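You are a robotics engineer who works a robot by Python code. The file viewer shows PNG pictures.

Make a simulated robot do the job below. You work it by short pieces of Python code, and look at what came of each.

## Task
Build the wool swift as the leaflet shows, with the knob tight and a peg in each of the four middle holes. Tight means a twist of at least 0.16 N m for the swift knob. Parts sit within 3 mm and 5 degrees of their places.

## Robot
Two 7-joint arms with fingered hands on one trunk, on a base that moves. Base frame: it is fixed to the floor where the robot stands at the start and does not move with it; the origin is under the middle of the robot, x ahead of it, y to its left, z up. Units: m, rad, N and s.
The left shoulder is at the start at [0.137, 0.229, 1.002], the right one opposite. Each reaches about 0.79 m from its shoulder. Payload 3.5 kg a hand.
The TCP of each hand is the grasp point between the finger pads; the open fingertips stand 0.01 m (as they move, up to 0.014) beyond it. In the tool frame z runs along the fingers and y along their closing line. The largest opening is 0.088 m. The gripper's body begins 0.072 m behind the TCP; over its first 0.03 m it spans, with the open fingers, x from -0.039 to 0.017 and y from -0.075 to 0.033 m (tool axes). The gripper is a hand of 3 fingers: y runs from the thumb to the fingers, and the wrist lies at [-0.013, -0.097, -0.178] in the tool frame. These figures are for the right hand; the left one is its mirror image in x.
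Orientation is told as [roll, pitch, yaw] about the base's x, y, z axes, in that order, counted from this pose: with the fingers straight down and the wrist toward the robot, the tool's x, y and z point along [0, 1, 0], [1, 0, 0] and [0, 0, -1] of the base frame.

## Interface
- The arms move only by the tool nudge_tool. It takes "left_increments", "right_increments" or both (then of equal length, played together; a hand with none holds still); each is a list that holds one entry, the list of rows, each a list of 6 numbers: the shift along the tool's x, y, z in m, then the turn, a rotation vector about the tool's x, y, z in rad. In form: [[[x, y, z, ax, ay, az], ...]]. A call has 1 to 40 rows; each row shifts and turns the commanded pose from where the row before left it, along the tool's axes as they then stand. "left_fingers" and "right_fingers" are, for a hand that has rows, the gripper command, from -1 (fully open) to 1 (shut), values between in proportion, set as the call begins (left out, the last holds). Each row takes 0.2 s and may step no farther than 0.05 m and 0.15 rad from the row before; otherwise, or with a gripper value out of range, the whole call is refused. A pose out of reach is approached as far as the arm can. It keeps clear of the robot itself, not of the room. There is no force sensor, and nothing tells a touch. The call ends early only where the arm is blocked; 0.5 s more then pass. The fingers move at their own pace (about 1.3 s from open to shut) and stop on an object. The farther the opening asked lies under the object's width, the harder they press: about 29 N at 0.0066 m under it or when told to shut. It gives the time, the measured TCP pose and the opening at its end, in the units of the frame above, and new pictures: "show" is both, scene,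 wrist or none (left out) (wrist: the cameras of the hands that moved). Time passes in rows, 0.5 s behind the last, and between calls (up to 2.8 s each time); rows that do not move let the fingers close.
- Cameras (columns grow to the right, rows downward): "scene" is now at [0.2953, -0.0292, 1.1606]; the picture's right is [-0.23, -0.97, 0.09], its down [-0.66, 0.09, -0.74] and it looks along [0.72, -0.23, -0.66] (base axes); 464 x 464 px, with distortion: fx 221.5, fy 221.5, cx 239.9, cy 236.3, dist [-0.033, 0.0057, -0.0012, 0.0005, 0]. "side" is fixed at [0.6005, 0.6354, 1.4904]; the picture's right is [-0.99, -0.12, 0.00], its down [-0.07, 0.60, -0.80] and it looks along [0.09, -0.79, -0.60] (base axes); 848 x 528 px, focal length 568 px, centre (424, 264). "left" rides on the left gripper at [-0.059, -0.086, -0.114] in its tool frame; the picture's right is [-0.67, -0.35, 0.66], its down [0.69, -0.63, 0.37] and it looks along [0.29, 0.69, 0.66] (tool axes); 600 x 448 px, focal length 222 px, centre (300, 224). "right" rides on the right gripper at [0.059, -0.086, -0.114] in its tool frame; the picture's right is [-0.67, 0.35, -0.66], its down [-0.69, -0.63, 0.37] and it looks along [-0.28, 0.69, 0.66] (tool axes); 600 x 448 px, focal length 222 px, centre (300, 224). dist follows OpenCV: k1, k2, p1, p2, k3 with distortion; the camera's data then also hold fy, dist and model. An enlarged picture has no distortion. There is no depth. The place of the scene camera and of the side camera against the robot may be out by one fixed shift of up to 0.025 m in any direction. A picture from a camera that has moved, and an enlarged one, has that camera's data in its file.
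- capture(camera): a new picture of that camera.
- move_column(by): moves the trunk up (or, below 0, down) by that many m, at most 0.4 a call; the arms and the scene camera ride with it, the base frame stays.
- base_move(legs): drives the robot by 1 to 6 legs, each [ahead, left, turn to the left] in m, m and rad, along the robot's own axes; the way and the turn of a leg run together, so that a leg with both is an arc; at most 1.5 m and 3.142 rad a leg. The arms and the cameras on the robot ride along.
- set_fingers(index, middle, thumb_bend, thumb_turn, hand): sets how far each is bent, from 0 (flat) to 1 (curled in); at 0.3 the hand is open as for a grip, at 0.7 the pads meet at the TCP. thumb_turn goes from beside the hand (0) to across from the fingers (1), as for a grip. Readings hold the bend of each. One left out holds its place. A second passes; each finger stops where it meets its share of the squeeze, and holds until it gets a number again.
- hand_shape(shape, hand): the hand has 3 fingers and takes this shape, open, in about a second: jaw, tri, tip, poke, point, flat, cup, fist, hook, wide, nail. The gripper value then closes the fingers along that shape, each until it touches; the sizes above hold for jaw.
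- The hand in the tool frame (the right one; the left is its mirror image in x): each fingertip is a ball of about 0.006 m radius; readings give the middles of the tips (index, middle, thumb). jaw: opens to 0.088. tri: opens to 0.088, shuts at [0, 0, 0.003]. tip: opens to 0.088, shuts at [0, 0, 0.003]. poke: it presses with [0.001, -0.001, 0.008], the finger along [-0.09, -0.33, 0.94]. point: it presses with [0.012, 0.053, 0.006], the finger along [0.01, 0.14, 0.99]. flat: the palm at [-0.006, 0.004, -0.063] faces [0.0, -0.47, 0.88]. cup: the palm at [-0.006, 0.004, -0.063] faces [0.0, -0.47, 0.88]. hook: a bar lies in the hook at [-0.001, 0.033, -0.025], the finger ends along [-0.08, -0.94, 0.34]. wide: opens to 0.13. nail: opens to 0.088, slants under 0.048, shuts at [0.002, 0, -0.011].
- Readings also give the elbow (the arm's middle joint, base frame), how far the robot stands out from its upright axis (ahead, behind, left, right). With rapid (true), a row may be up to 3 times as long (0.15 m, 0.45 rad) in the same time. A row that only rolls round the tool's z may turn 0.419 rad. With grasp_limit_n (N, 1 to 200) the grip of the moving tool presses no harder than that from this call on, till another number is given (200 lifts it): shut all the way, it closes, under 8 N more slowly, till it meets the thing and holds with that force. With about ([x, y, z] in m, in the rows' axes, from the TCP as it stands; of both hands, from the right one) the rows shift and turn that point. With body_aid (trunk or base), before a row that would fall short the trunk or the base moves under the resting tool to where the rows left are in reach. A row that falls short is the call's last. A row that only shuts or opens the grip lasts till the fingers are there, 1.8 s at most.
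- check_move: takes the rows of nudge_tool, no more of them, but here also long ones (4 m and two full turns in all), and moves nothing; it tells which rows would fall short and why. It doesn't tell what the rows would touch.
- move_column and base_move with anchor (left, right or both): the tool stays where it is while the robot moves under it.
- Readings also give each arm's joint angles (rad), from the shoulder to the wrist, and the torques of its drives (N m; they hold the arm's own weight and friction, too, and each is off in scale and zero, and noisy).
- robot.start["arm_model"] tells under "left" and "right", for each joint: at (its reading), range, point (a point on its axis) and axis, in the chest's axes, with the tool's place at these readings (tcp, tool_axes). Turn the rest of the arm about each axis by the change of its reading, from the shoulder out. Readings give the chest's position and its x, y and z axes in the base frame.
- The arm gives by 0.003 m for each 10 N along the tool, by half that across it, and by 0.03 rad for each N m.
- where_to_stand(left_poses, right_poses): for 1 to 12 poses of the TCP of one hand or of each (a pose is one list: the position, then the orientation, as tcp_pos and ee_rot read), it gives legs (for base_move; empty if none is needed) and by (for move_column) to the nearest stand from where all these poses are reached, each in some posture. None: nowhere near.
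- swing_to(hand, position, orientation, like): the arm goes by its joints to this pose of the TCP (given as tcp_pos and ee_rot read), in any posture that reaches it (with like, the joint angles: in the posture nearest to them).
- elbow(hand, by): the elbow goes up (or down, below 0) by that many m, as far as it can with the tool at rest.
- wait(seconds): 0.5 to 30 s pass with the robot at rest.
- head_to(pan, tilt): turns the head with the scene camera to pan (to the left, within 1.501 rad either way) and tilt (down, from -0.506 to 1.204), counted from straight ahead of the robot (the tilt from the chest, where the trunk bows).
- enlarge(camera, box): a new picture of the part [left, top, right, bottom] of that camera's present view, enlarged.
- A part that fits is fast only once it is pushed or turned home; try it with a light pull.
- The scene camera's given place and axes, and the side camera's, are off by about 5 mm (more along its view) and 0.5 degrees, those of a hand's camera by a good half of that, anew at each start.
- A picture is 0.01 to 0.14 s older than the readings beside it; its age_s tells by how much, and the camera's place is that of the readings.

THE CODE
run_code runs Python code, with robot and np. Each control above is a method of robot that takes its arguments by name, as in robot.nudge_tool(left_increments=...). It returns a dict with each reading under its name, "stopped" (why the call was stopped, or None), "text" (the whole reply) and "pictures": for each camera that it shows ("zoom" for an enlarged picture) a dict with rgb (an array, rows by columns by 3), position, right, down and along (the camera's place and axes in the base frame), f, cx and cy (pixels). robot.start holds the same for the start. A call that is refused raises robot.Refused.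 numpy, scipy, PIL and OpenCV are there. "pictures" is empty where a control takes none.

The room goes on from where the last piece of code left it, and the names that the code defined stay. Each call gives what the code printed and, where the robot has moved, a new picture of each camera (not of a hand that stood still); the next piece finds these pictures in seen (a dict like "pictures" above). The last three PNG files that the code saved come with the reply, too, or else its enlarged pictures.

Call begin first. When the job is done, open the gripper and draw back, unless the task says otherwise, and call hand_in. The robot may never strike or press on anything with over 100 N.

Request:
begin()

```text
The code runs in /workdir/runs/start0.
t: 0.0
left_tcp_pos: [0.4566, 0.1147, 1.1564]
left_ee_rot: [0.002, 0.003, 0.0]
left_opening: 0.0876
left_shape: jaw
left_bend: [0.3, 0.3, 0.3, 0.97]
left_fingertips: [[-0.0051, 0.0488, 0.0022], [0.009, 0.0499, 0.0026], [-0.0002, -0.05, 0.0009]]
left_joint angles: [2.758, 1.203, -1.344, 1.792, 2.613, -2.192, 1.983]
left_joint torques: [8.59, -0.4, 2.77, -3.49, -0.33, -0.14, 0.11]
left_elbow: [0.2944, 0.3818, 1.2116]
right_tcp_pos: [0.4171, -0.2103, 1.1949]
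right_ee_rot: [0.0, 0.003, 0.0]
right_opening: 0.0872
right_shape: jaw
right_bend: [0.3, 0.3, 0.3, 0.97]
right_fingertips: [[0.0044, 0.0491, 0.0013], [-0.0088, 0.0503, 0.0034], [0.0004, -0.0499, 0.0016]]
right_joint angles: [2.964, 1.449, -1.471, 1.792, -2.061, 2.337, -3.011]
right_joint torques: [6.12, -3.26, 2.71, -3.67, -0.28, -0.28, 0.13]
right_elbow: [0.2337, -0.4373, 1.2001]
trunk travel left (down, up): [-0.079, 0.376]
robot x, y, heading: [-0.0017, 0.0023, 0.001]
stands out: [0.521, 0.245, 0.444, 0.502]
chest position: [0.0812, 0.0005, 0.9859]
chest axes: [[0.9319, 0.0001, -0.3628], [0.0, 1.0, 0.0002], [0.3628, -0.0002, 0.9319]]
head pan, tilt: [-0.244, 0.365]
at 0 s; pictures: scene, right, left, side
```

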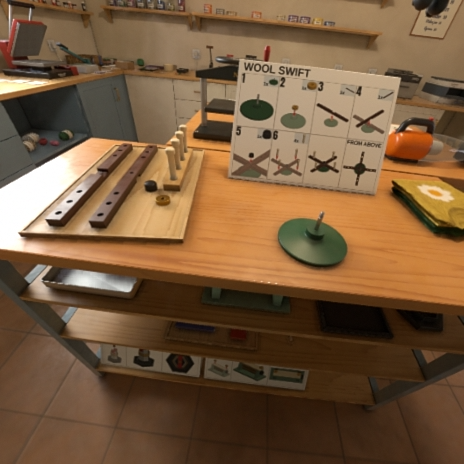

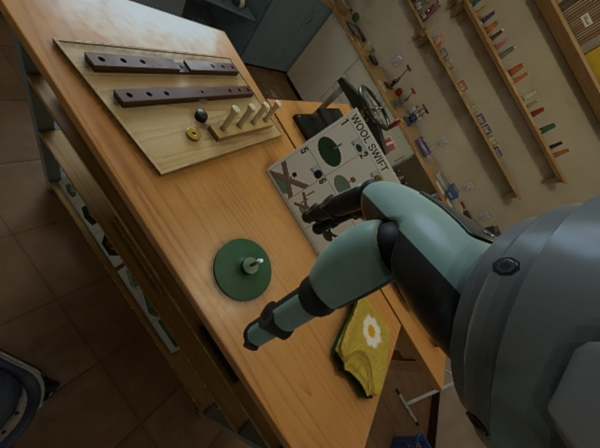

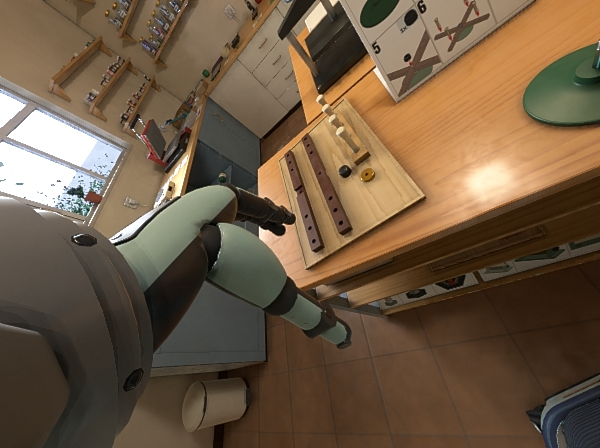

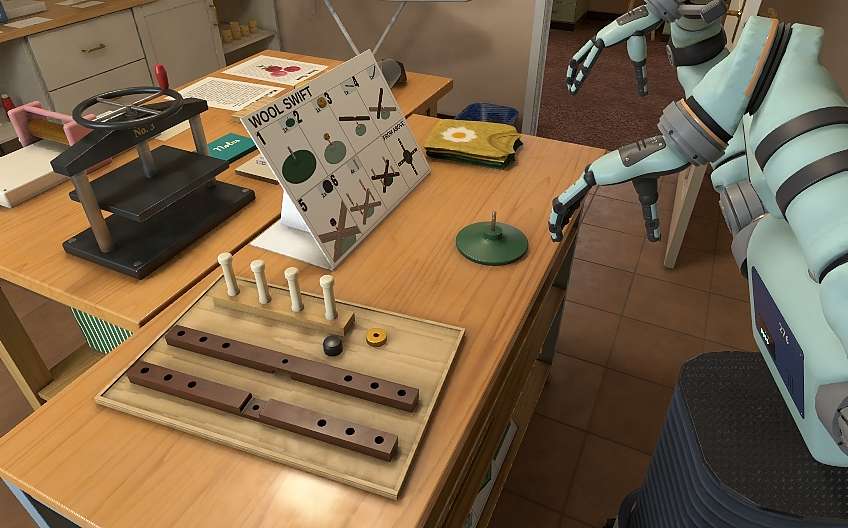

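```python
from PIL import Image
import cv2, json
print(robot.start.keys())
print(robot.start["arm_model"])
for k,v in robot.start["pictures"].items():
    print(k,{a:b for a,b in v.items() if a!='rgb'})
r=robot.enlarge(camera="scene",box=[220,50,410,200])
Image.fromarray(r["pictures"]["zoom"]["rgb"]).save("z1.png")
print(r["text"])
r=robot.enlarge(camera="scene",box=[225,70,320,135])
Image.fromarray(r["pictures"]["zoom"]["rgb"]).save("z2.png")
r=robot.enlarge(camera="scene",box=[305,75,400,140])
Image.fromarray(r["pictures"]["zoom"]["rgb"]).save("z3.png")
```

```text
dict_keys(['stopped', 'text', 't', 'left_tcp_pos', 'left_ee_rot', 'left_opening', 'left_shape', 'left_bend', 'left_fingertips', 'left_joint angles', 'left_joint torques', 'left_elbow', 'right_tcp_pos', 'right_ee_rot', 'right_opening', 'right_shape', 'right_bend', 'right_fingertips', 'right_joint angles', 'right_joint torques', 'right_elbow', 'trunk travel left (down, up)', 'robot x, y, heading', 'stands out', 'chest position', 'chest axes', 'head pan, tilt', 'pictures', 'arm_model'])
{'left': {'at': [2.75762, 1.20218, -1.34303, 1.79245, 2.61241, -2.19283, 1.98252], 'range': [[-1.15192, 2.96706], [-0.40143, 2.56563], [-2.56563, 2.56563], [0.03491, 2.51327], [-2.86234, 2.86234], [-2.86234, 2.86234], [-3.00197, 3.00197]], 'point': [[0.0383, 0.1732, -0.001], [0.0457, 0.2292, 0.0357], [0.0666, 0.2816, 0.1063], [0.1174, 0.3804, 0.2877], [0.1265, 0.3075, 0.3494], [0.131, 0.1289, 0.426], [0.1778, 0.1289, 0.3971]], 'axis': [[0.0005, -0.9554, -0.2954], [-0.9279, -0.1106, 0.356], [-0.2307, -0.5798, -0.7814], [0.9701, -0.0745, -0.2312], [-0.0233, 0.919, -0.3936], [-0.8424, 0.346, -0.4131], [-0.8511, 0.0002, 0.525]], 'slides': [False, False, False, False, False, False, False], 'tcp': [0.2859, 0.1161, 0.2956], 'tool_axes':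 [[-0.0003, 1.0, -0.0008], [0.9315, 0.0005, 0.3638], [0.3638, -0.0006, -0.9315]]}, 'right': {'at': [2.96287, 1.4488, -1.47114, 1.7921, -2.06193, 2.3363, -3.01017], 'range': [[-1.15192, 2.96706], [-0.40143, 2.56563], [-2.56563, 2.56563], [0.03491, 2.51327], [-2.86234, 2.86234], [-2.86234, 2.86234], [-3.00197, 3.00197]], 'point': [[0.0383, -0.1728, -0.0009], [0.0418, -0.2286, 0.0368], [0.0482, -0.2965, 0.096], [0.0651, -0.4361, 0.2557], [0.0716, -0.3792, 0.3327], [0.0803, -0.2222, 0.447], [0.1271, -0.2221, 0.4181]], 'axis': [[-0.0006, -0.9553, 0.2957], [0.9844, -0.0526, -0.1679], [0.0715, -0.7523, 0.655], [-0.9955, -0.013, 0.0937], [0.0447, 0.8078, 0.5878], [0.3653, 0.8594, -0.3578], [0.851, 0.0016, -0.5252]], 'slides': [False, False, False, False, False, False, False], 'tcp': [0.2352, -0.2091, 0.3165], 'tool_axes': [[-0.0008, 1.0, 0.0017], [0.9316, 0.0002, 0.3635], [0.3635, 0.0019, -0.9316]]}}
scene {'position': array([ 0.2953, -0.0292,  1.1606]), 'right': array([-0.2255, -0.9703,  0.0876]), 'down': array([-0.6616,  0.0865, -0.7448]), 'along': array([ 0.7151, -0.2259, -0.6615]), 'f': 221.5, 'cx': 239.9, 'cy': 236.3, 'fy': 221.5, 'dist': array([-0.033 ,  0.0057, -0.0012,  0.0005,  0.    ]), 'model': 'radial', 'age_s': 0.024}
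right {'position': array([ 0.3316, -0.1512,  1.3083]), 'right': array([ 0.3488, -0.6718,  0.6536]), 'down': array([-0.6305, -0.6841, -0.3666]), 'along': array([ 0.6934, -0.2842, -0.6622]), 'f': 222.1, 'cx': 300.0, 'cy': 224.0, 'age_s': 0.037}
left {'position': array([0.3712, 0.057 , 1.2716]), 'right': array([-0.349 , -0.67  , -0.6552]), 'down': array([-0.6305,  0.6852, -0.3646]), 'along': array([ 0.6933,  0.2858, -0.6616]), 'f': 222.1, 'cx': 300.0, 'cy': 224.0, 'age_s': 0.02}
side {'position': array([0.6005, 0.6354, 1.4904]), 'right': array([-0.9932, -0.1168,  0.    ]), 'down': array([-0.0705,  0.599 , -0.7977]), 'along': array([ 0.0932, -0.7922, -0.6031]), 'f': 567.7, 'cx': 424.0, 'cy': 264.0, 'age_s': 0.05}
2.37 times; it has an f, cx and cy of its own
at 0 s; pictures: z1.png, z2.png, z3.png
```

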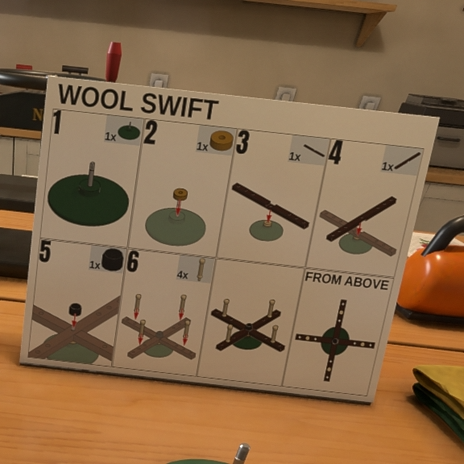

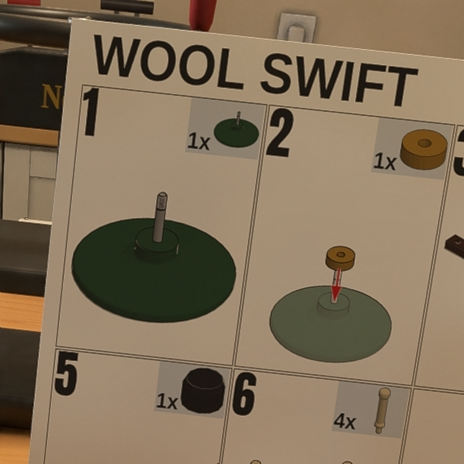

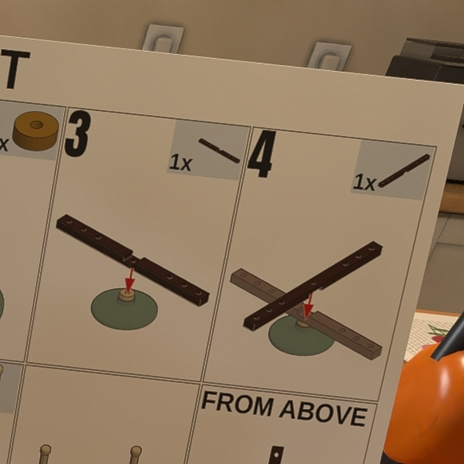

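```python
def zoom(cam,box,name=None):
    r=robot.enlarge(camera=cam,box=list(box))
    z=r["pictures"]["zoom"]
    if name: Image.fromarray(z["rgb"]).save(name)
    return z
z=zoom("scene",[225,120,310,195],"z1.png")
z=zoom("scene",[300,125,385,200],"z2.png")
z=zoom("side",[90,240,480,500],"z3.png")
```

```text
at 0 s; pictures: z1.png, z2.png, z3.png
```

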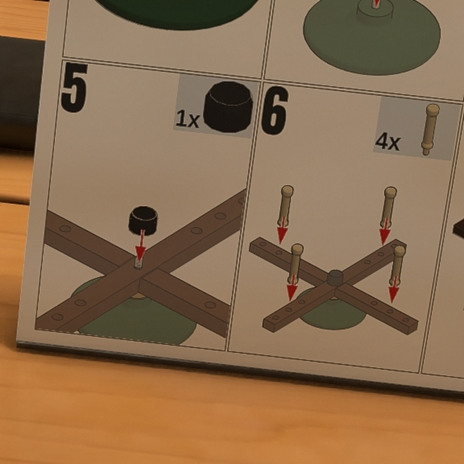

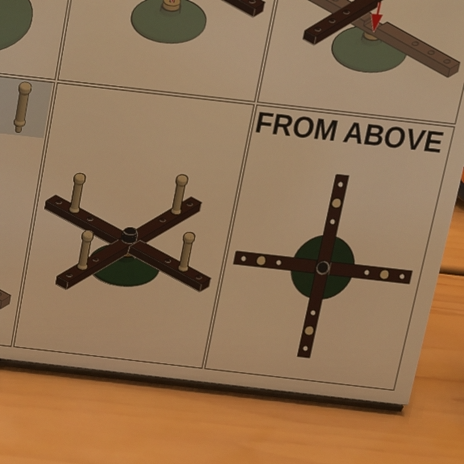

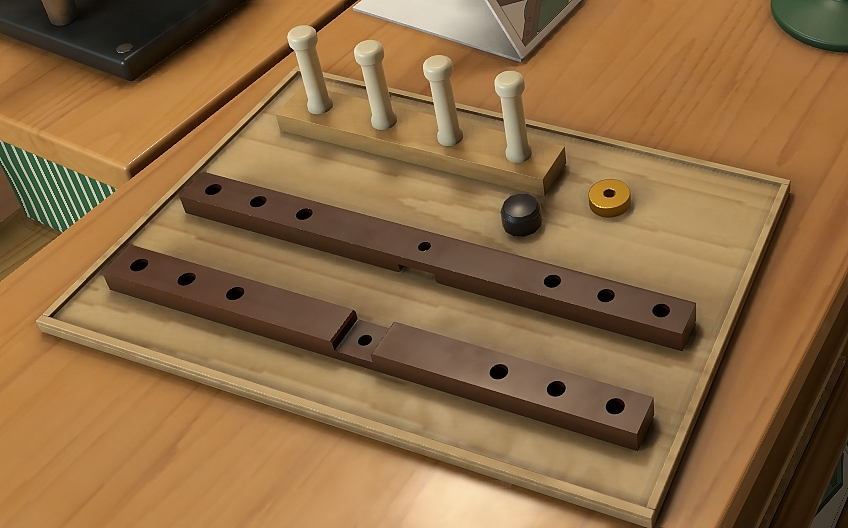

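```python
zs1=zoom("side",[425,195,560,280],"z1.png")
zs2=zoom("side",[290,300,410,375],"z2.png")
zc1=zoom("scene",[272,195,352,275],"z3.png")
for z in (zs1,zs2,zc1): print({a:b for a,b in z.items() if a!='rgb'}, z['rgb'].shape)
```

```text
{'position': array([0.6005, 0.6354, 1.4904]), 'right': array([-0.9932, -0.1168,  0.    ]), 'down': array([-0.0705,  0.599 , -0.7977]), 'along': array([ 0.0932, -0.7922, -0.6031]), 'f': 3526.2, 'cx': -1.5, 'cy': 428.6, 'age_s': 0.05} (528, 848, 3)
{'position': array([0.6005, 0.6354, 1.4904]), 'right': array([-0.9932, -0.1168,  0.    ]), 'down': array([-0.0705,  0.599 , -0.7977]), 'along': array([ 0.0932, -0.7922, -0.6031]), 'f': 3996.4, 'cx': 945.0, 'cy': -253.4, 'age_s': 0.05} (528, 848, 3)
{'position': array([ 0.2953, -0.0292,  1.1606]), 'right': array([-0.2255, -0.9703,  0.0876]), 'down': array([-0.6616,  0.0865, -0.7448]), 'along': array([ 0.7151, -0.2259, -0.6615]), 'f': 1268.6, 'cx': -184.1, 'cy': 239.0, 'age_s': 0.024} (464, 464, 3)
at 0 s; pictures: z1.png, z2.png, z3.png
```

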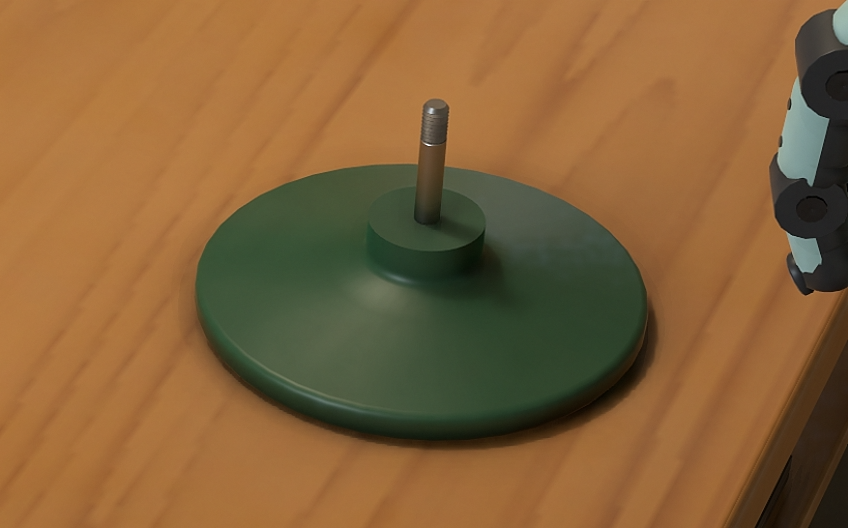

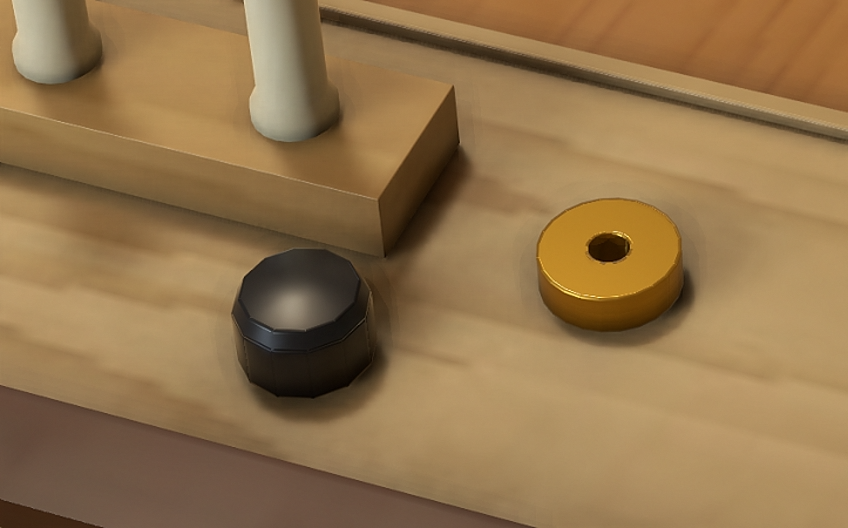

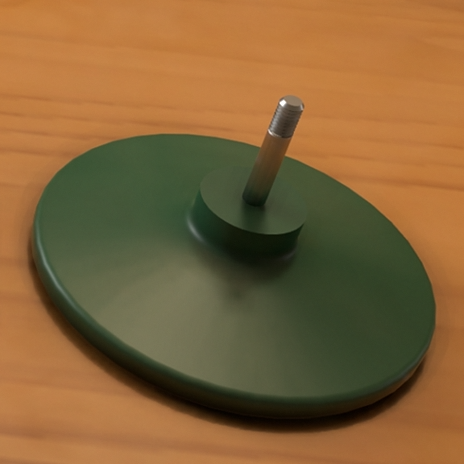

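```python
from scipy.spatial.transform import Rotation as Rot
from scipy.optimize import least_squares
np.set_printoptions(precision=4,suppress=True,linewidth=150)
def ray(c,u,v):
    x=(u-c['cx'])/c['f']; y=(v-c['cy'])/c.get('fy',c['f'])
    if 'dist' in c and c['dist'] is not None:
        p=cv2.undistortPoints(np.array([[[x,y]]],float),np.eye(3),np.array(c['dist'],float))[0,0]; x,y=p
    d=np.array(c['right'])*x+np.array(c['down'])*y+np.array(c['along'])
    return np.array(c['position'],float),d/np.linalg.norm(d)
def proj(c,P):
    d=np.array(P,float)-c['position']
    x=d@c['right']/(d@c['along']); y=d@c['down']/(d@c['along'])
    if 'dist' in c and c['dist'] is not None:
        k1,k2,p1,p2,k3=c['dist']; r2=x*x+y*y; k=1+k1*r2+k2*r2*r2+k3*r2**3
        x,y=x*k+2*p1*x*y+p2*(r2+2*x*x), y*k+p1*(r2+2*y*y)+2*p2*x*y
    return np.array([c['cx']+c['f']*x,c['cy']+c.get('fy',c['f'])*y])
def tri(obs):
    A=np.zeros((3,3));b=np.zeros(3); rs=[ray(*o) for o in obs]
    for o,d in rs:
        M=np.eye(3)-np.outer(d,d);A+=M;b+=M@o
    P=np.linalg.solve(A,b)
    return P,np.array([np.linalg.norm(np.cross(P-o,d)) for o,d in rs])
def onz(c,u,v,z):
    o,d=ray(c,u,v); return o+d*(z-o[2])/d[2]
zr1=zoom("right",[203,230,303,305],"z1.png")
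zr2=zoom("right",[170,85,290,175],"z2.png")
zl2=zoom("left",[300,90,420,195],"z3.png")
```

```text
at 0 s; pictures: z1.png, z2.png, z3.png
```

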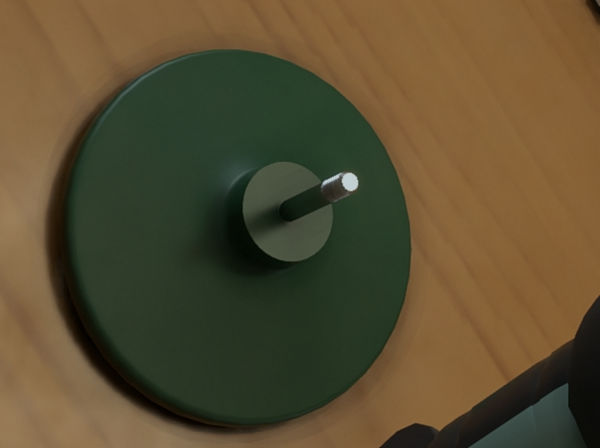

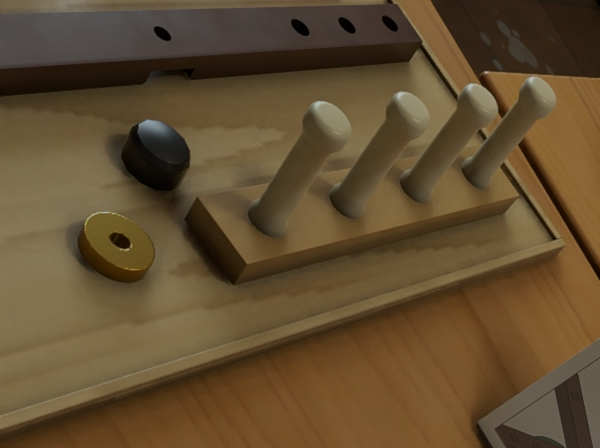

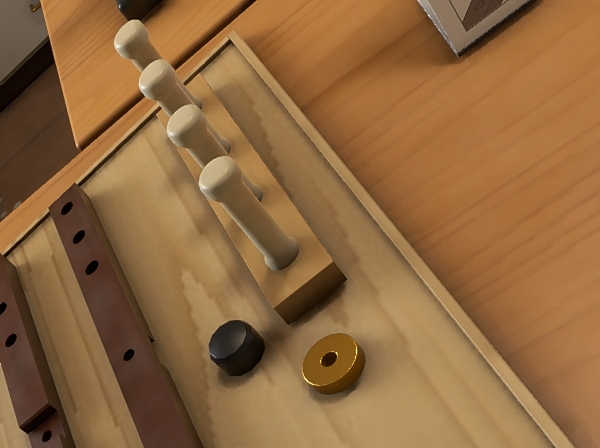

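```python
zs3=zoom("side",[90,240,480,500])
print('washer',tri([(zr2,120,240),(zl2,329,359)]), tri([(zr2,120,240),(zl2,329,359),(zs2,608,247)]))
print('center hole B',tri([(zr2,162,33),(zl2,128,354)]), tri([(zr2,162,33),(zl2,128,354),(zs3,424,246)]))
print('pin top', tri([(zs1,436,104),(zc1,291,102)]), tri([(zs1,436,104),(zr1,349,182)]),tri([(zc1,291,102),(zr1,349,182)]))
print('pin bottom', tri([(zs1,427,218),(zc1,254,199)]), tri([(zs1,427,218),(zr1,288,211)]))
print('peg1', tri([(zr2,328,122),(zl2,215,173)]))
print('block corner', tri([(zr2,243,262),(zl2,332,264)]), tri([(zr2,243,262),(zl2,332,264),(zs2,454,86)]))
print('block corner low', tri([(zr2,235,283),(zl2,346,279)]), tri([(zr2,235,283),(zl2,346,279),(zs2,459,144)]))
zc2=zoom("scene",[15,115,205,250],"z1.png")
zr3=zoom("right",[70,30,260,130],"z2.png")
zl3=zoom("left",[250,120,410,270],"z3.png")
```

```text
washer (array([0.7565, 0.0203, 0.8616]), array([0., 0.])) (array([0.7467, 0.0179, 0.8733]), array([0.0021, 0.0035, 0.0026]))
center hole B (array([0.8819, 0.1006, 0.8691]), array([0.0002, 0.0002])) (array([0.8656, 0.0955, 0.883 ]), array([0.0025, 0.0038, 0.0023]))
pin top (array([ 0.5764, -0.268 ,  0.9383]), array([0.0027, 0.0027])) (array([ 0.5744, -0.2793,  0.927 ]), array([0.0015, 0.0015])) (array([ 0.5688, -0.2701,  0.9419]), array([0.0062, 0.0062]))
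pin bottom (array([ 0.5764, -0.2691,  0.8976]), array([0.0032, 0.0032])) (array([ 0.5741, -0.2791,  0.8861]), array([0.0015, 0.0015]))
peg1 (array([ 0.8346, -0.007 ,  0.9462]), array([0.001, 0.001]))
block corner (array([ 0.8007, -0.0191,  0.8689]), array([0., 0.])) (array([ 0.789 , -0.0206,  0.8813]), array([0.0022, 0.0038, 0.0028]))
block corner low (array([ 0.8038, -0.0206,  0.8504]), array([0.0005, 0.0005])) (array([ 0.7904, -0.0218,  0.8639]), array([0.0025, 0.0037, 0.0017]))
at 0 s; pictures: z1.png, z2.png, z3.png
```

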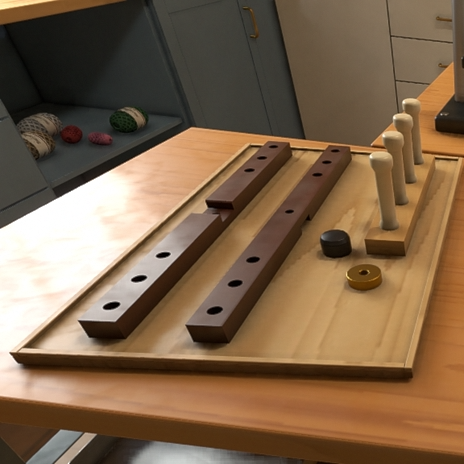

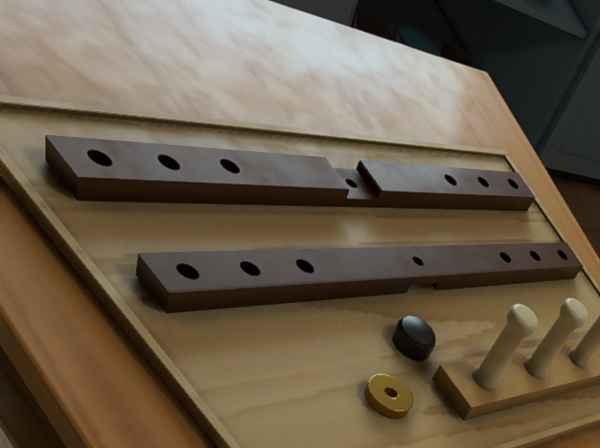

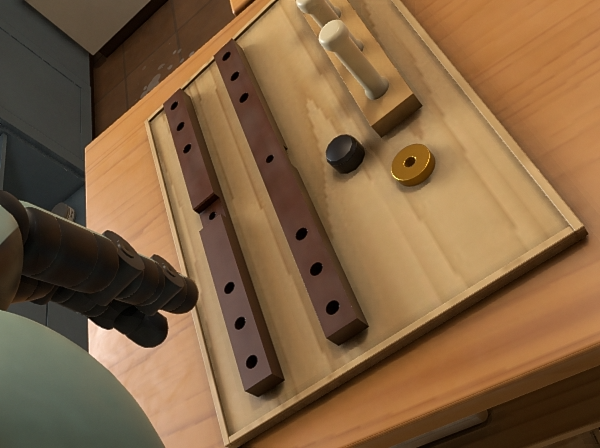

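```python
names=['A1','A2','A3','Ac','A4','A5','A6','B1','B2','B3','Bc','B4','B5','B6']
O=[]
def add(camname,z,d):
    for k,uv in d.items(): O.append((camname,z,k,np.array(uv,float)))
add('side',zs3,dict(zip(names,[(615,405),(556,388),(499,371),(365,340),(235,293),(186,279),(139,264),(660,310),(605,295),(552,281),(424,246),(304,214),(258,201),(213,189)])))
add('scene',zc2,dict(zip(names,[(111,305),(138,278),(162,255),(213,211),(250,170),(262,157),(272,146),(214,310),(235,283),(253,259),(289,211),(317,174),(327,161),(335,150)])))
add('right',zr3,dict(zip(names,[(99,157),(168,161),(229,166),(351,183),(451,180),(483,182),(513,184),(187,271),(250,268),(304,265),(417,260),(505,257),(535,256),(562,255)])))
add('left',zl3,dict(zip(names,[(251,361),(239,323),(229,288),(211,215),(187,148),(180,126),(174,105),(332,307),(316,269),(301,234),(269,158),(244,97),(235,76),(226,56)])))
add('side',zs2,{'W':(608,247),'blk':(454,86),'blkl':(459,144),'K':(300,289)})
add('right',zr2,{'W':(120,240),'blk':(243,262),'blkl':(235,283),'K':(160,143),'P1':(329,121),'P2':(410,111),'P3':(479,101),'P4':(541,93)})
add('left',zl2,{'W':(329,359),'blk':(332,264),'blkl':(346,279),'K':(230,340),'P1':(215,172),'P2':(182,120),'P3':(153,74),'P4':(129,33)})
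add('side',zs3,{'P1':(509,79),'P2':(437,63),'P3':(369,48),'P4':(302,33)})
add('scene',zc2,{'W':(364,272)})
add('side',zs1,{'pt':(436,104),'pb':(427,218)})
add('scene',zc1,{'pt':(291,102),'pb':(254,199)})
add('right',zr1,{'pt':(349,182),'pb':(288,211)})
def adj(c,p):
    R=Rot.from_rotvec(p[3:6]).as_matrix(); d=dict(c)
    d['position']=c['position']+p[:3]
    for k in('right','down','along'): d[k]=R@c[k]
    return d
cams=['side','scene','left','right']
keys=sorted(set(o[2] for o in O))
P0={k:tri([(o[1],*o[3]) for o in O if o[2]==k])[0] for k in keys}
def unpack(x):
    sh=x[:3]; cp={c:x[3+6*i:9+6*i].copy() for i,c in enumerate(cams)}
    P={k:x[27+3*i:30+3*i] for i,k in enumerate(keys)}
    return sh,cp,P
def res(x):
    sh,cp,P=unpack(x); r=list(sh/0.015)
    for c in cams:
        s=1 if c in('side','scene') else 0.55
        r+=list(cp[c][:3]/(0.004*s))+list(cp[c][3:]/(0.006*s))
    for c,z,k,uv in O:
        p=cp[c].copy()
        if c in('side','scene'): p[:3]+=sh
        r+=list((proj(adj(z,p),P[k])-uv)/1.0)
    for k in names:
        if k not in('Ac','A1'): r.append((P[k][2]-P['A1'][2])/0.0005)
    r+=list((P['pt'][:2]-P['pb'][:2])/0.0003)
    return np.array(r)
x0=np.r_[np.zeros(27),np.concatenate([P0[k] for k in keys])]
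s=least_squares(res,x0); sh,cp,P=unpack(s.x)
print(s.cost,sh,cp)
for k in keys: print(k,P[k])
for a,b in [('A1','A6'),('A2','A5'),('A3','A4'),('B2','B5'),('B1','B6')]:
    d=P[b]-P[a]; print(a,b,np.linalg.norm(d),np.degrees(np.arctan2(d[1],d[0])))
```

```text
36.99033284259432 [-0.0097  0.002  -0.0037] {'side': array([-0.0024,  0.0021,  0.001 , -0.0038, -0.0055,  0.004 ]), 'scene': array([ 0.0017, -0.002 , -0.0013,  0.0087, -0.0006, -0.0116]), 'left': array([-0.001 , -0.0015, -0.0003, -0.0026,  0.0013, -0.0028]), 'right': array([0.0012, 0.0015, 0.0004, 0.0011, 0.0036, 0.0032])}
A1 [0.7005 0.2113 0.8836]
A2 [0.7397 0.2032 0.8837]
A3 [0.7786 0.1946 0.8835]
A4 [0.9754 0.1521 0.8835]
A5 [1.0148 0.1441 0.8836]
A6 [1.0538 0.1356 0.8838]
Ac [0.8769 0.1738 0.8756]
B1 [0.684  0.1331 0.8834]
B2 [0.7233 0.1245 0.8834]
B3 [0.7623 0.1164 0.8835]
B4 [0.9585 0.0741 0.8836]
B5 [0.9979 0.0654 0.8836]
B6 [1.0372 0.0572 0.8836]
Bc [0.8604 0.0954 0.8837]
K [0.8025 0.0464 0.8826]
P1 [ 0.8173 -0.0086  0.9575]
P2 [ 0.8764 -0.0213  0.957 ]
P3 [ 0.9343 -0.0337  0.9575]
P4 [ 0.9937 -0.047   0.9574]
W [0.7416 0.018  0.875 ]
blk [ 0.7838 -0.0204  0.8835]
blkl [ 0.7847 -0.0213  0.8654]
pb [ 0.5701 -0.2744  0.89  ]
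pt [ 0.5702 -0.2743  0.9307]
A1 A6 0.3612825621282223 -12.088079776556835
A2 A5 0.2813682112994797 -12.118020285071701
A3 A4 0.2013689911976775 -12.167717111461315
B2 B5 0.280885533713716 -12.157856118530718
B1 B6 0.3612573135567015 -12.122493426927763
at 0 s; pictures: none, as the robot has not moved
```

```python
def cal(z,c):
    p=cp[c].copy()
    if c in('side','scene'): p[:3]+=sh
    return adj(z,p)
S=cal(robot.start['pictures']['side'],'side'); C=cal(robot.start['pictures']['scene'],'scene')
print('table edge side',[onz(S,*uv,0.86) for uv in [(425,527),(500,365),(560,250),(606,150)]])
print('table edge scene',[onz(C,*uv,0.86) for uv in [(2,249),(232,274),(462,301)]])
print('leaflet bottom',onz(S,333,269,0.86),onz(S,431,175,0.86))
print('leaflet top',tri([(S,241,118),(C,240,61)]),tri([(S,370,49),(C,401,77)]))
print('cloth',onz(S,508,167,0.86),onz(S,426,158,0.86))
s2=cal(zs2,'side'); s1=cal(zs1,'side'); s3=cal(zs3,'side')
def size(c,P,px): return px*((P-c['position'])@c['along'])/c['f']
print('washer d',size(s2,P['W'],682-538),'hole',size(s2,P['W'],630-586),'knob d',size(s2,P['K'],374-232))
print('pin d',size(s1,P['pt'],27),'boss',size(s1,P['pb'],485-368),'base',size(s1,P['pb'],647-197))
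print('peg', size(s2,P['P1']-[0,0,0.05],325-249), size(s2,P['P1']-[0,0,0.07],339-249))
print('arm corners',onz(s3,654,397,0.8836),onz(s3,638,433,0.8836),onz(s3,695,302,0.8836),onz(s3,682,334,0.8836))
print('chassis',[onz(S,*uv,0.5) for uv in [(683,370),(700,352),(735,350),(660,440)]])
for lp in ([0.57,-0.274,0.93],[0.877,0.174,0.88],[0.994,-0.047,0.94]):
    print(lp, robot.where_to_stand(left_poses=[lp+[0,0,0]])['text'], robot.where_to_stand(right_poses=[lp+[0,0,0]])['text'])
```

```text
table edge side [array([0.6312, 0.3042, 0.86  ]), array([0.55  , 0.0442, 0.86  ]), array([ 0.441 , -0.2655,  0.86  ]), array([ 0.2966, -0.7178,  0.86  ])]
table edge scene [array([0.6349, 0.2881, 0.86  ]), array([ 0.5144, -0.095 ,  0.86  ]), array([ 0.3857, -0.4685,  0.86  ])]
leaflet bottom [ 0.856  -0.1578  0.86  ] [ 0.7184 -0.5373  0.86  ]
leaflet top (array([ 0.9961, -0.2063,  1.1206]), array([0.0018, 0.0018])) (array([ 0.8591, -0.602 ,  1.1242]), array([0.0009, 0.0009]))
cloth [ 0.5404 -0.5978  0.86  ] [ 0.7404 -0.6235  0.86  ]
washer d 0.031573304296980874 hole 0.0096473985351886 knob d 0.03038624559266834
pin d 0.00809991195261786 boss 0.035911762699881326 base 0.1381221642303128
peg 0.016838166438969095 0.02020999352019258
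arm corners [0.6775 0.2024 0.8836] [0.6831 0.2291 0.8836] [0.6619 0.1237 0.8836] [0.6669 0.1516 0.8836]
chassis [array([ 0.1073, -0.3306,  0.5   ]), array([ 0.053, -0.395,  0.5  ]), array([-0.032 , -0.4116,  0.5   ]), array([ 0.1999, -0.1271,  0.5   ])]
[0.57, -0.274, 0.93] legs: [[0.15, -0.075, 0.0]]
by: 0.0 legs: []
by: 0.0
[0.877, 0.174, 0.88] legs: [[0.225, 0.0, 0.0]]
by: 0.0 legs: [[0.225, 0.225, 0.0]]
by: 0.0
[0.994, -0.047, 0.94] legs: [[0.225, -0.075, 0.0], [0.0, 0.0, -0.524]]
by: 0.0 legs: [[0.225, 0.075, 0.0], [0.0, 0.0, 0.524]]
by: 0.0
at 0 s; pictures: scene, side
```

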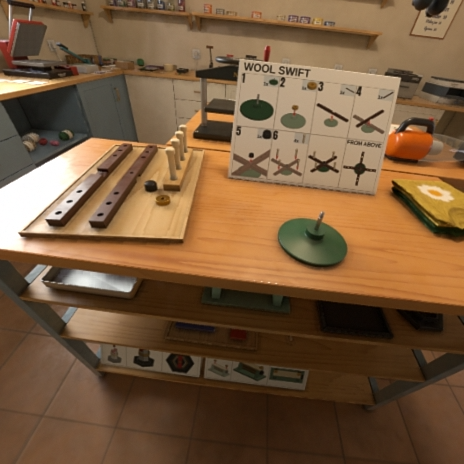

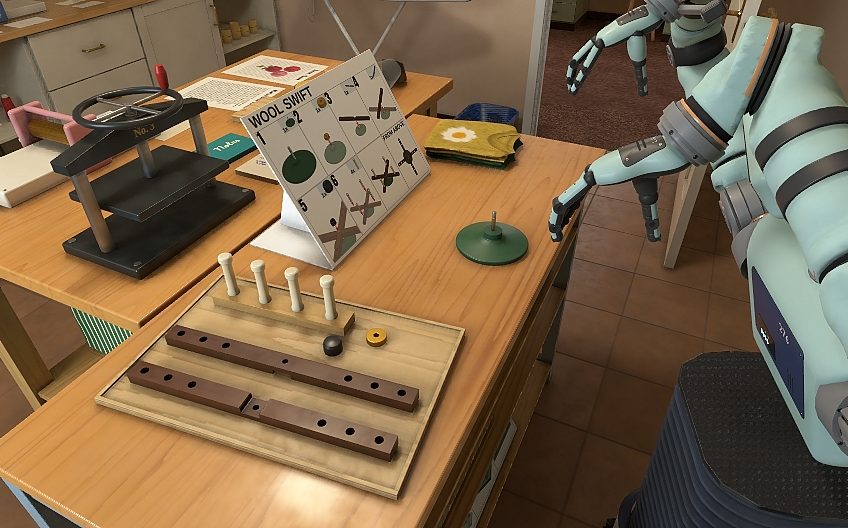

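```python
r=robot.head_to(pan=-0.2,tilt=1.1)
print(r['text'])
```

```text
t: 1.5
left_tcp_pos: [0.4569, 0.1148, 1.1565]
left_ee_rot: [0.002, 0.003, 0.0]
left_opening: 0.0876
left_shape: jaw
left_bend: [0.3, 0.3, 0.3, 0.97]
left_fingertips: [[-0.0051, 0.0488, 0.0022], [0.009, 0.0499, 0.0026], [-0.0002, -0.05, 0.0009]]
left_joint angles: [2.758, 1.201, -1.344, 1.791, 2.613, -2.194, 1.981]
left_joint torques: [8.38, -0.08, 2.99, -3.56, -0.33, -0.14, 0.11]
left_elbow: [0.2944, 0.3818, 1.2116]
right_tcp_pos: [0.4173, -0.2103, 1.195]
right_ee_rot: [0.0, 0.003, 0.0]
right_opening: 0.0872
right_shape: jaw
right_bend: [0.3, 0.3, 0.3, 0.97]
right_fingertips: [[0.0044, 0.0491, 0.0013], [-0.0088, 0.0503, 0.0034], [0.0004, -0.0499, 0.0016]]
right_joint angles: [2.962, 1.449, -1.471, 1.791, -2.061, 2.337, -3.011]
right_joint torques: [6.22, -3.28, 2.76, -3.58, -0.29, -0.25, 0.12]
right_elbow: [0.2361, -0.435, 1.2006]
trunk travel left (down, up): [-0.079, 0.376]
robot x, y, heading: [-0.0017, 0.0023, 0.001]
stands out: [0.521, 0.245, 0.443, 0.501]
chest position: [0.0811, 0.0005, 0.9859]
chest axes: [[0.9319, 0.0001, -0.3628], [0.0, 1.0, 0.0002], [0.3628, -0.0002, 0.9319]]
head pan, tilt: [-0.199, 1.098]
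at 1 s; pictures: scene, side
```

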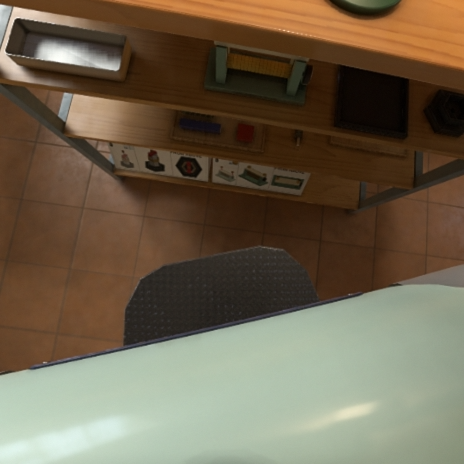

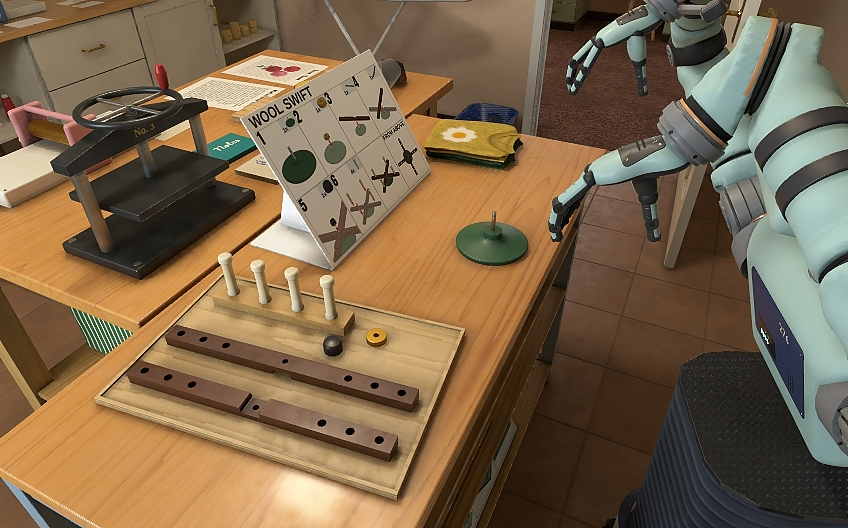

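```python
C2=cal(r['pictures']['scene'],'scene')
print(tri([(S,683,370),(C2,262,246)]),tri([(S,700,352),(C2,285,251)]))
for zz in (0.5,0.6): print([onz(C2,*uv,zz) for uv in [(262,246),(285,251),(165,266),(140,281),(125,312)]])
print('shelf foot',[onz(C2,*uv,0.0) for uv in [(118,180),(355,212)]])
R0=np.array([[0,1,0],[1,0,0],[0,0,-1]],float).T
def Rm(rpy): return Rot.from_euler('xyz',rpy).as_matrix()@R0
def rpy_of(R): return Rot.from_matrix(R@R0.T).as_euler('xyz')
def Ryaw(deg): return Rm([0,0,np.radians(deg)])
st=dict(r)
def upd(r):
    global st
    if 'left_tcp_pos' in r: st=dict(r)
    if r.get('stopped'): print('STOPPED:',r['stopped'])
    return r
def pose(h): return np.array(st[h+'_tcp_pos'],float),Rm(st[h+'_ee_rot'])
AM=robot.start['arm_model']
def fk(h,q,frames=False):
    m=AM[h]; T=np.eye(4); pts=[]; axs=[]
    for i in range(7):
        a=np.array(m['axis'][i]); a=a/np.linalg.norm(a); p=np.array(m['point'][i])
        pts.append(T[:3,:3]@p+T[:3,3]); axs.append(T[:3,:3]@a)
        Ri=Rot.from_rotvec(a*(q[i]-m['at'][i])).as_matrix()
        Ti=np.eye(4);Ti[:3,:3]=Ri;Ti[:3,3]=p-Ri@p
        T=T@Ti
    p=T[:3,:3]@np.array(m['tcp'])+T[:3,3]; R=T[:3,:3]@np.array(m['tool_axes']).T
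    return (p,R,np.array(pts),np.array(axs)) if frames else (p,R)
def chest(): return np.array(st['chest position']),np.array(st['chest axes']).T
for h in('left','right'):
    p,R=fk(h,st[h+'_joint angles']); cp_,cR=chest(); print(cp_+cR@p,pose(h)[0],rpy_of(cR@R))
r=upd(robot.move_column(by=0.12)); print(r['text'])
```

```text
(array([ 0.2327, -0.0751,  0.7594]), array([0.0012, 0.0012])) (array([ 0.213 , -0.0974,  0.7877]), array([0.0054, 0.0054]))
[array([ 0.2395, -0.1194,  0.5   ]), array([ 0.2137, -0.1792,  0.5   ]), array([0.2373, 0.1458, 0.5   ]), array([0.2113, 0.216 , 0.5   ]), array([0.1404, 0.2662, 0.5   ])]
[array([ 0.2365, -0.1021,  0.6   ]), array([ 0.215 , -0.1519,  0.6   ]), array([0.2346, 0.119 , 0.6   ]), array([0.213 , 0.1775, 0.6   ]), array([0.1539, 0.2193, 0.6   ])]
shelf foot [array([0.7187, 0.4404, 0.    ]), array([ 0.3342, -0.7305,  0.    ])]
[0.455  0.1166 1.1577] [0.4569 0.1148 1.1565] [ 0.0016 -0.0005 -0.0002]
[ 0.4151 -0.2088  1.1954] [ 0.4173 -0.2103  1.195 ] [0.0031 0.0013 0.0003]
t: 3.5
left_tcp_pos: [0.4575, 0.1144, 1.2743]
left_ee_rot: [0.001, 0.005, 0.002]
left_opening: 0.0876
left_shape: jaw
left_bend: [0.3, 0.3, 0.3, 0.97]
left_fingertips: [[-0.0051, 0.0488, 0.0022], [0.009, 0.0499, 0.0026], [-0.0002, -0.05, 0.0009]]
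left_joint angles: [2.539, 1.143, -1.503, 1.714, 2.421, -1.902, 1.724]
left_joint torques: [10.54, 0.51, 3.12, -3.04, -0.26, -0.14, 0.1]
left_elbow: [0.2405, 0.3738, 1.3588]
right_tcp_pos: [0.4191, -0.2104, 1.3135]
right_ee_rot: [0.0, 0.005, 0.0]
right_opening: 0.0873
right_shape: jaw
right_bend: [0.3, 0.3, 0.3, 0.97]
right_fingertips: [[0.0044, 0.0491, 0.0013], [-0.0088, 0.0503, 0.0034], [0.0004, -0.0499, 0.0016]]
right_joint angles: [2.552, 1.396, -1.395, 1.752, -2.026, 2.135, -2.943]
right_joint torques: [8.46, -1.95, 3.38, -3.51, -0.35, -0.19, 0.06]
right_elbow: [0.1992, -0.4331, 1.3359]
trunk travel left (down, up): [-0.199, 0.256]
robot x, y, heading: [-0.0017, 0.0023, 0.001]
stands out: [0.523, 0.23, 0.438, 0.499]
chest position: [0.0232, 0.0006, 1.1222]
chest axes: [[0.9847, 0.0, -0.1742], [0.0, 1.0, 0.0002], [0.1742, -0.0002, 0.9847]]
head pan, tilt: [-0.199, 1.098]
at 4 s; pictures: scene, right, left, side
```

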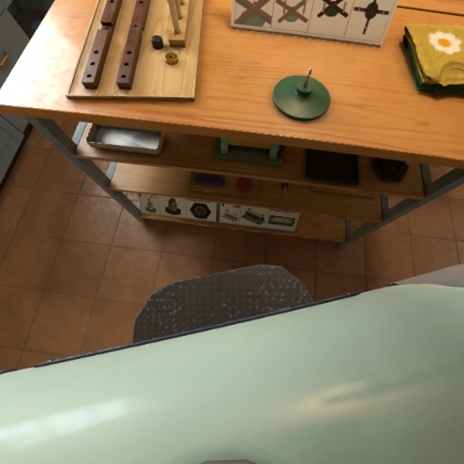

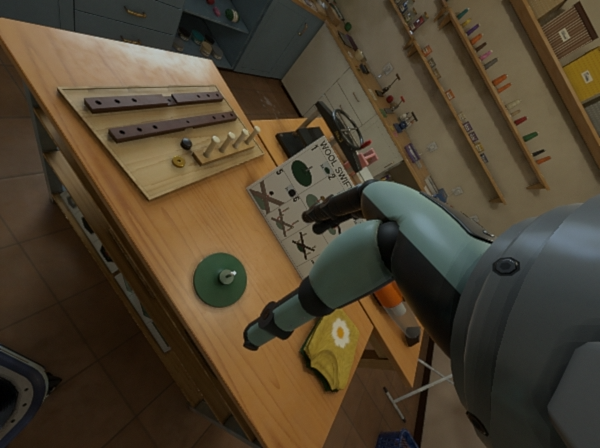

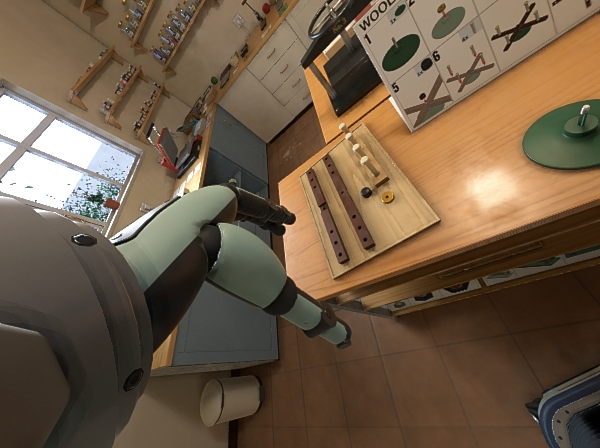

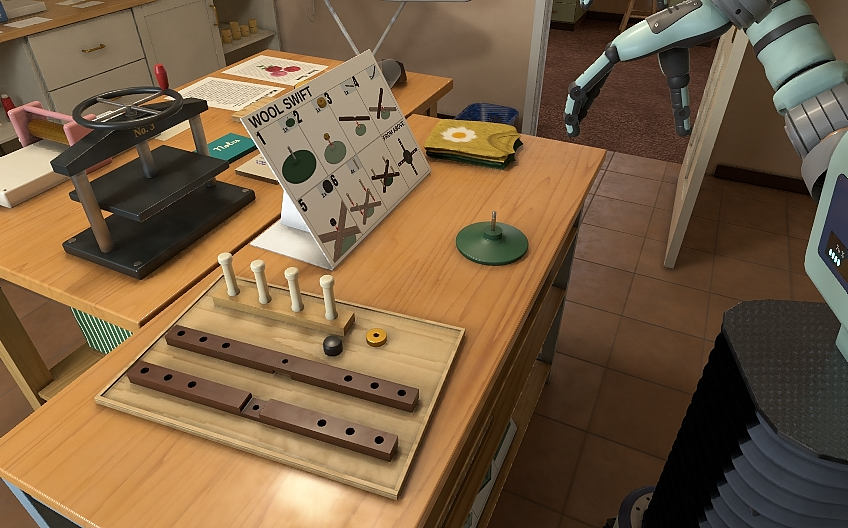

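```python
def ik(h,p,R,q0,cpos,cR,iters=60):
    pc=cR.T@(p-cpos); Rc=cR.T@R; rg=np.array(AM[h]['range']); q=np.array(q0,float); mid=rg.mean(1); half=(rg[:,1]-rg[:,0])/2
    for it in range(iters):
        pp,RR,pts,axs=fk(h,q,True)
        e=np.r_[pc-pp,0.3*Rot.from_matrix(Rc@RR.T).as_rotvec()]
        J=np.vstack([np.cross(axs,pp-pts).T,0.3*axs.T])
        Jp=J.T@np.linalg.inv(J@J.T+1e-4*np.eye(6))
        g=-((q-mid)/half)**5*0.3*(it<iters-10)
        dq=Jp@e+(np.eye(7)-Jp@J)@g
        dq*=min(1,0.3/np.abs(dq).max()); q=np.clip(q+dq,rg[:,0],rg[:,1])
    return q,np.linalg.norm(e),np.minimum(q-rg[:,0],rg[:,1]-q).min()
def chest_at(x,y,hd,col):
    t=np.radians(21.3+(10.0-21.3)*col/0.12); cp0=np.array([0.083+(0.025-0.083)*col/0.12,0,0.986+(1.122-0.986)*col/0.12])
    Rz=Rot.from_euler('z',hd,degrees=True).as_matrix()
    return Rz@cp0+[x,y,0],Rz@Rot.from_euler('y',t).as_matrix()
nX=np.array([0.949,-0.316,0]); nY=np.array([0.316,0.949,0])
import time; t0=time.time()
tg=[('W',[0.7416,0.018,0.872],[-20,-60,-100]),('A',[0.877,0.174,0.873],[-102]),('B',[0.86,0.095,0.873],[-102]),('P4',[0.994,-0.047,0.95],[-20,-60,-100]),('base',[0.57,-0.274,0.93],[0,-20,-60,-100,-140,-170])]
for X,Y,col in [(0.2,0.1,0.06),(0.2,0.0,0.06),(0.2,0.1,0.12)]:
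    s_=X*nX+Y*nY; cpos,cR=chest_at(s_[0],s_[1],-18.4,col); print('stand',X,Y,col)
    for n,p,ys in tg:
        out=[]
        for y in ys:
            q,e,m=ik('left',np.array(p),Ryaw(y),st['left_joint angles'],cpos,cR,40); out.append((y,round(e,3),round(m,2)))
        print('  ',n,[(a,float(b),float(c)) for a,b,c in out])
print(time.time()-t0)
```

```text
stand 0.2 0.1 0.06
   W [(-20, 0.0, 0.22), (-60, 0.0, 0.32), (-100, 0.0, 0.59)]
   A [(-102, 0.0, 0.36)]
   B [(-102, 0.0, 0.47)]
   P4 [(-20, 0.0, 0.88), (-60, 0.0, 0.47), (-100, 0.055, 0.41)]
   base [(0, 0.0, 0.33), (-20, 0.0, 0.56), (-60, 0.0, 0.74), (-100, 0.0, 0.76), (-140, 0.0, 0.56), (-170, 0.0, 0.31)]
stand 0.2 0.0 0.06
   W [(-20, 0.0, 0.2), (-60, 0.0, 0.37), (-100, 0.0, 0.44)]
   A [(-102, 0.0, 0.29)]
   B [(-102, 0.0, 0.35)]
   P4 [(-20, 0.0, 0.87), (-60, 0.002, 0.16), (-100, 0.07, 0.0)]
   base [(0, 0.0, 0.25), (-20, 0.0, 0.48), (-60, 0.0, 0.43), (-100, 0.0, 0.58), (-140, 0.0, 0.52), (-170, 0.0, 0.16)]
stand 0.2 0.1 0.12
   W [(-20, 0.0, 0.38), (-60, 0.0, 0.48), (-100, 0.0, 0.76)]
   A [(-102, 0.0, 0.54)]
   B [(-102, 0.0, 0.62)]
   P4 [(-20, 0.0, 0.56), (-60, 0.023, 0.13), (-100, 0.085, 0.0)]
   base [(0, 0.0, 0.34), (-20, 0.0, 0.5), (-60, 0.0, 0.68), (-100, 0.0, 0.7), (-140, 0.0, 0.48), (-170, 0.0, 0.24)]
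0.8025586605072021
at 4 s; pictures: none, as the robot has not moved
```

```python
r=upd(robot.head_to(pan=0.0,tilt=0.75))
r=upd(robot.base_move(legs=[[0,0,-0.322],[0.19,0.08,0]])); print(r['text'])
```

```text
t: 8.0
left_tcp_pos: [0.6752, -0.0181, 1.2765]
left_ee_rot: [0.002, 0.0, -0.322]
left_opening: 0.0876
left_shape: jaw
left_bend: [0.3, 0.3, 0.3, 0.97]
left_fingertips: [[-0.0051, 0.0488, 0.0022], [0.009, 0.0499, 0.0026], [-0.0002, -0.05, 0.0009]]
left_joint angles: [2.543, 1.147, -1.503, 1.717, 2.423, -1.904, 1.726]
left_joint torques: [9.02, 0.99, 2.93, -3.64, -0.37, 0.0, 0.04]
left_elbow: [0.5516, 0.2973, 1.359]
right_tcp_pos: [0.5344, -0.3144, 1.3149]
right_ee_rot: [0.0, -0.001, -0.324]
right_opening: 0.0873
right_shape: jaw
right_bend: [0.3, 0.3, 0.3, 0.97]
right_fingertips: [[0.0044, 0.0491, 0.0013], [-0.0088, 0.0503, 0.0034], [0.0004, -0.0499, 0.0016]]
right_joint angles: [2.555, 1.396, -1.395, 1.752, -2.028, 2.138, -2.944]
right_joint torques: [7.28, -1.57, 3.44, -3.33, -0.25, -0.34, 0.15]
right_elbow: [0.2582, -0.4561, 1.3365]
trunk travel left (down, up): [-0.199, 0.256]
robot x, y, heading: [0.2094, 0.0138, -0.326]
stands out: [0.52, 0.244, 0.438, 0.499]
chest position: [0.2282, 0.0088, 1.1235]
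chest axes: [[0.934, -0.3128, -0.173], [0.3176, 0.9482, 0.0003], [0.1639, -0.0552, 0.9849]]
head pan, tilt: [0.002, 0.75]
at 8 s; pictures: scene, right, left, side
```

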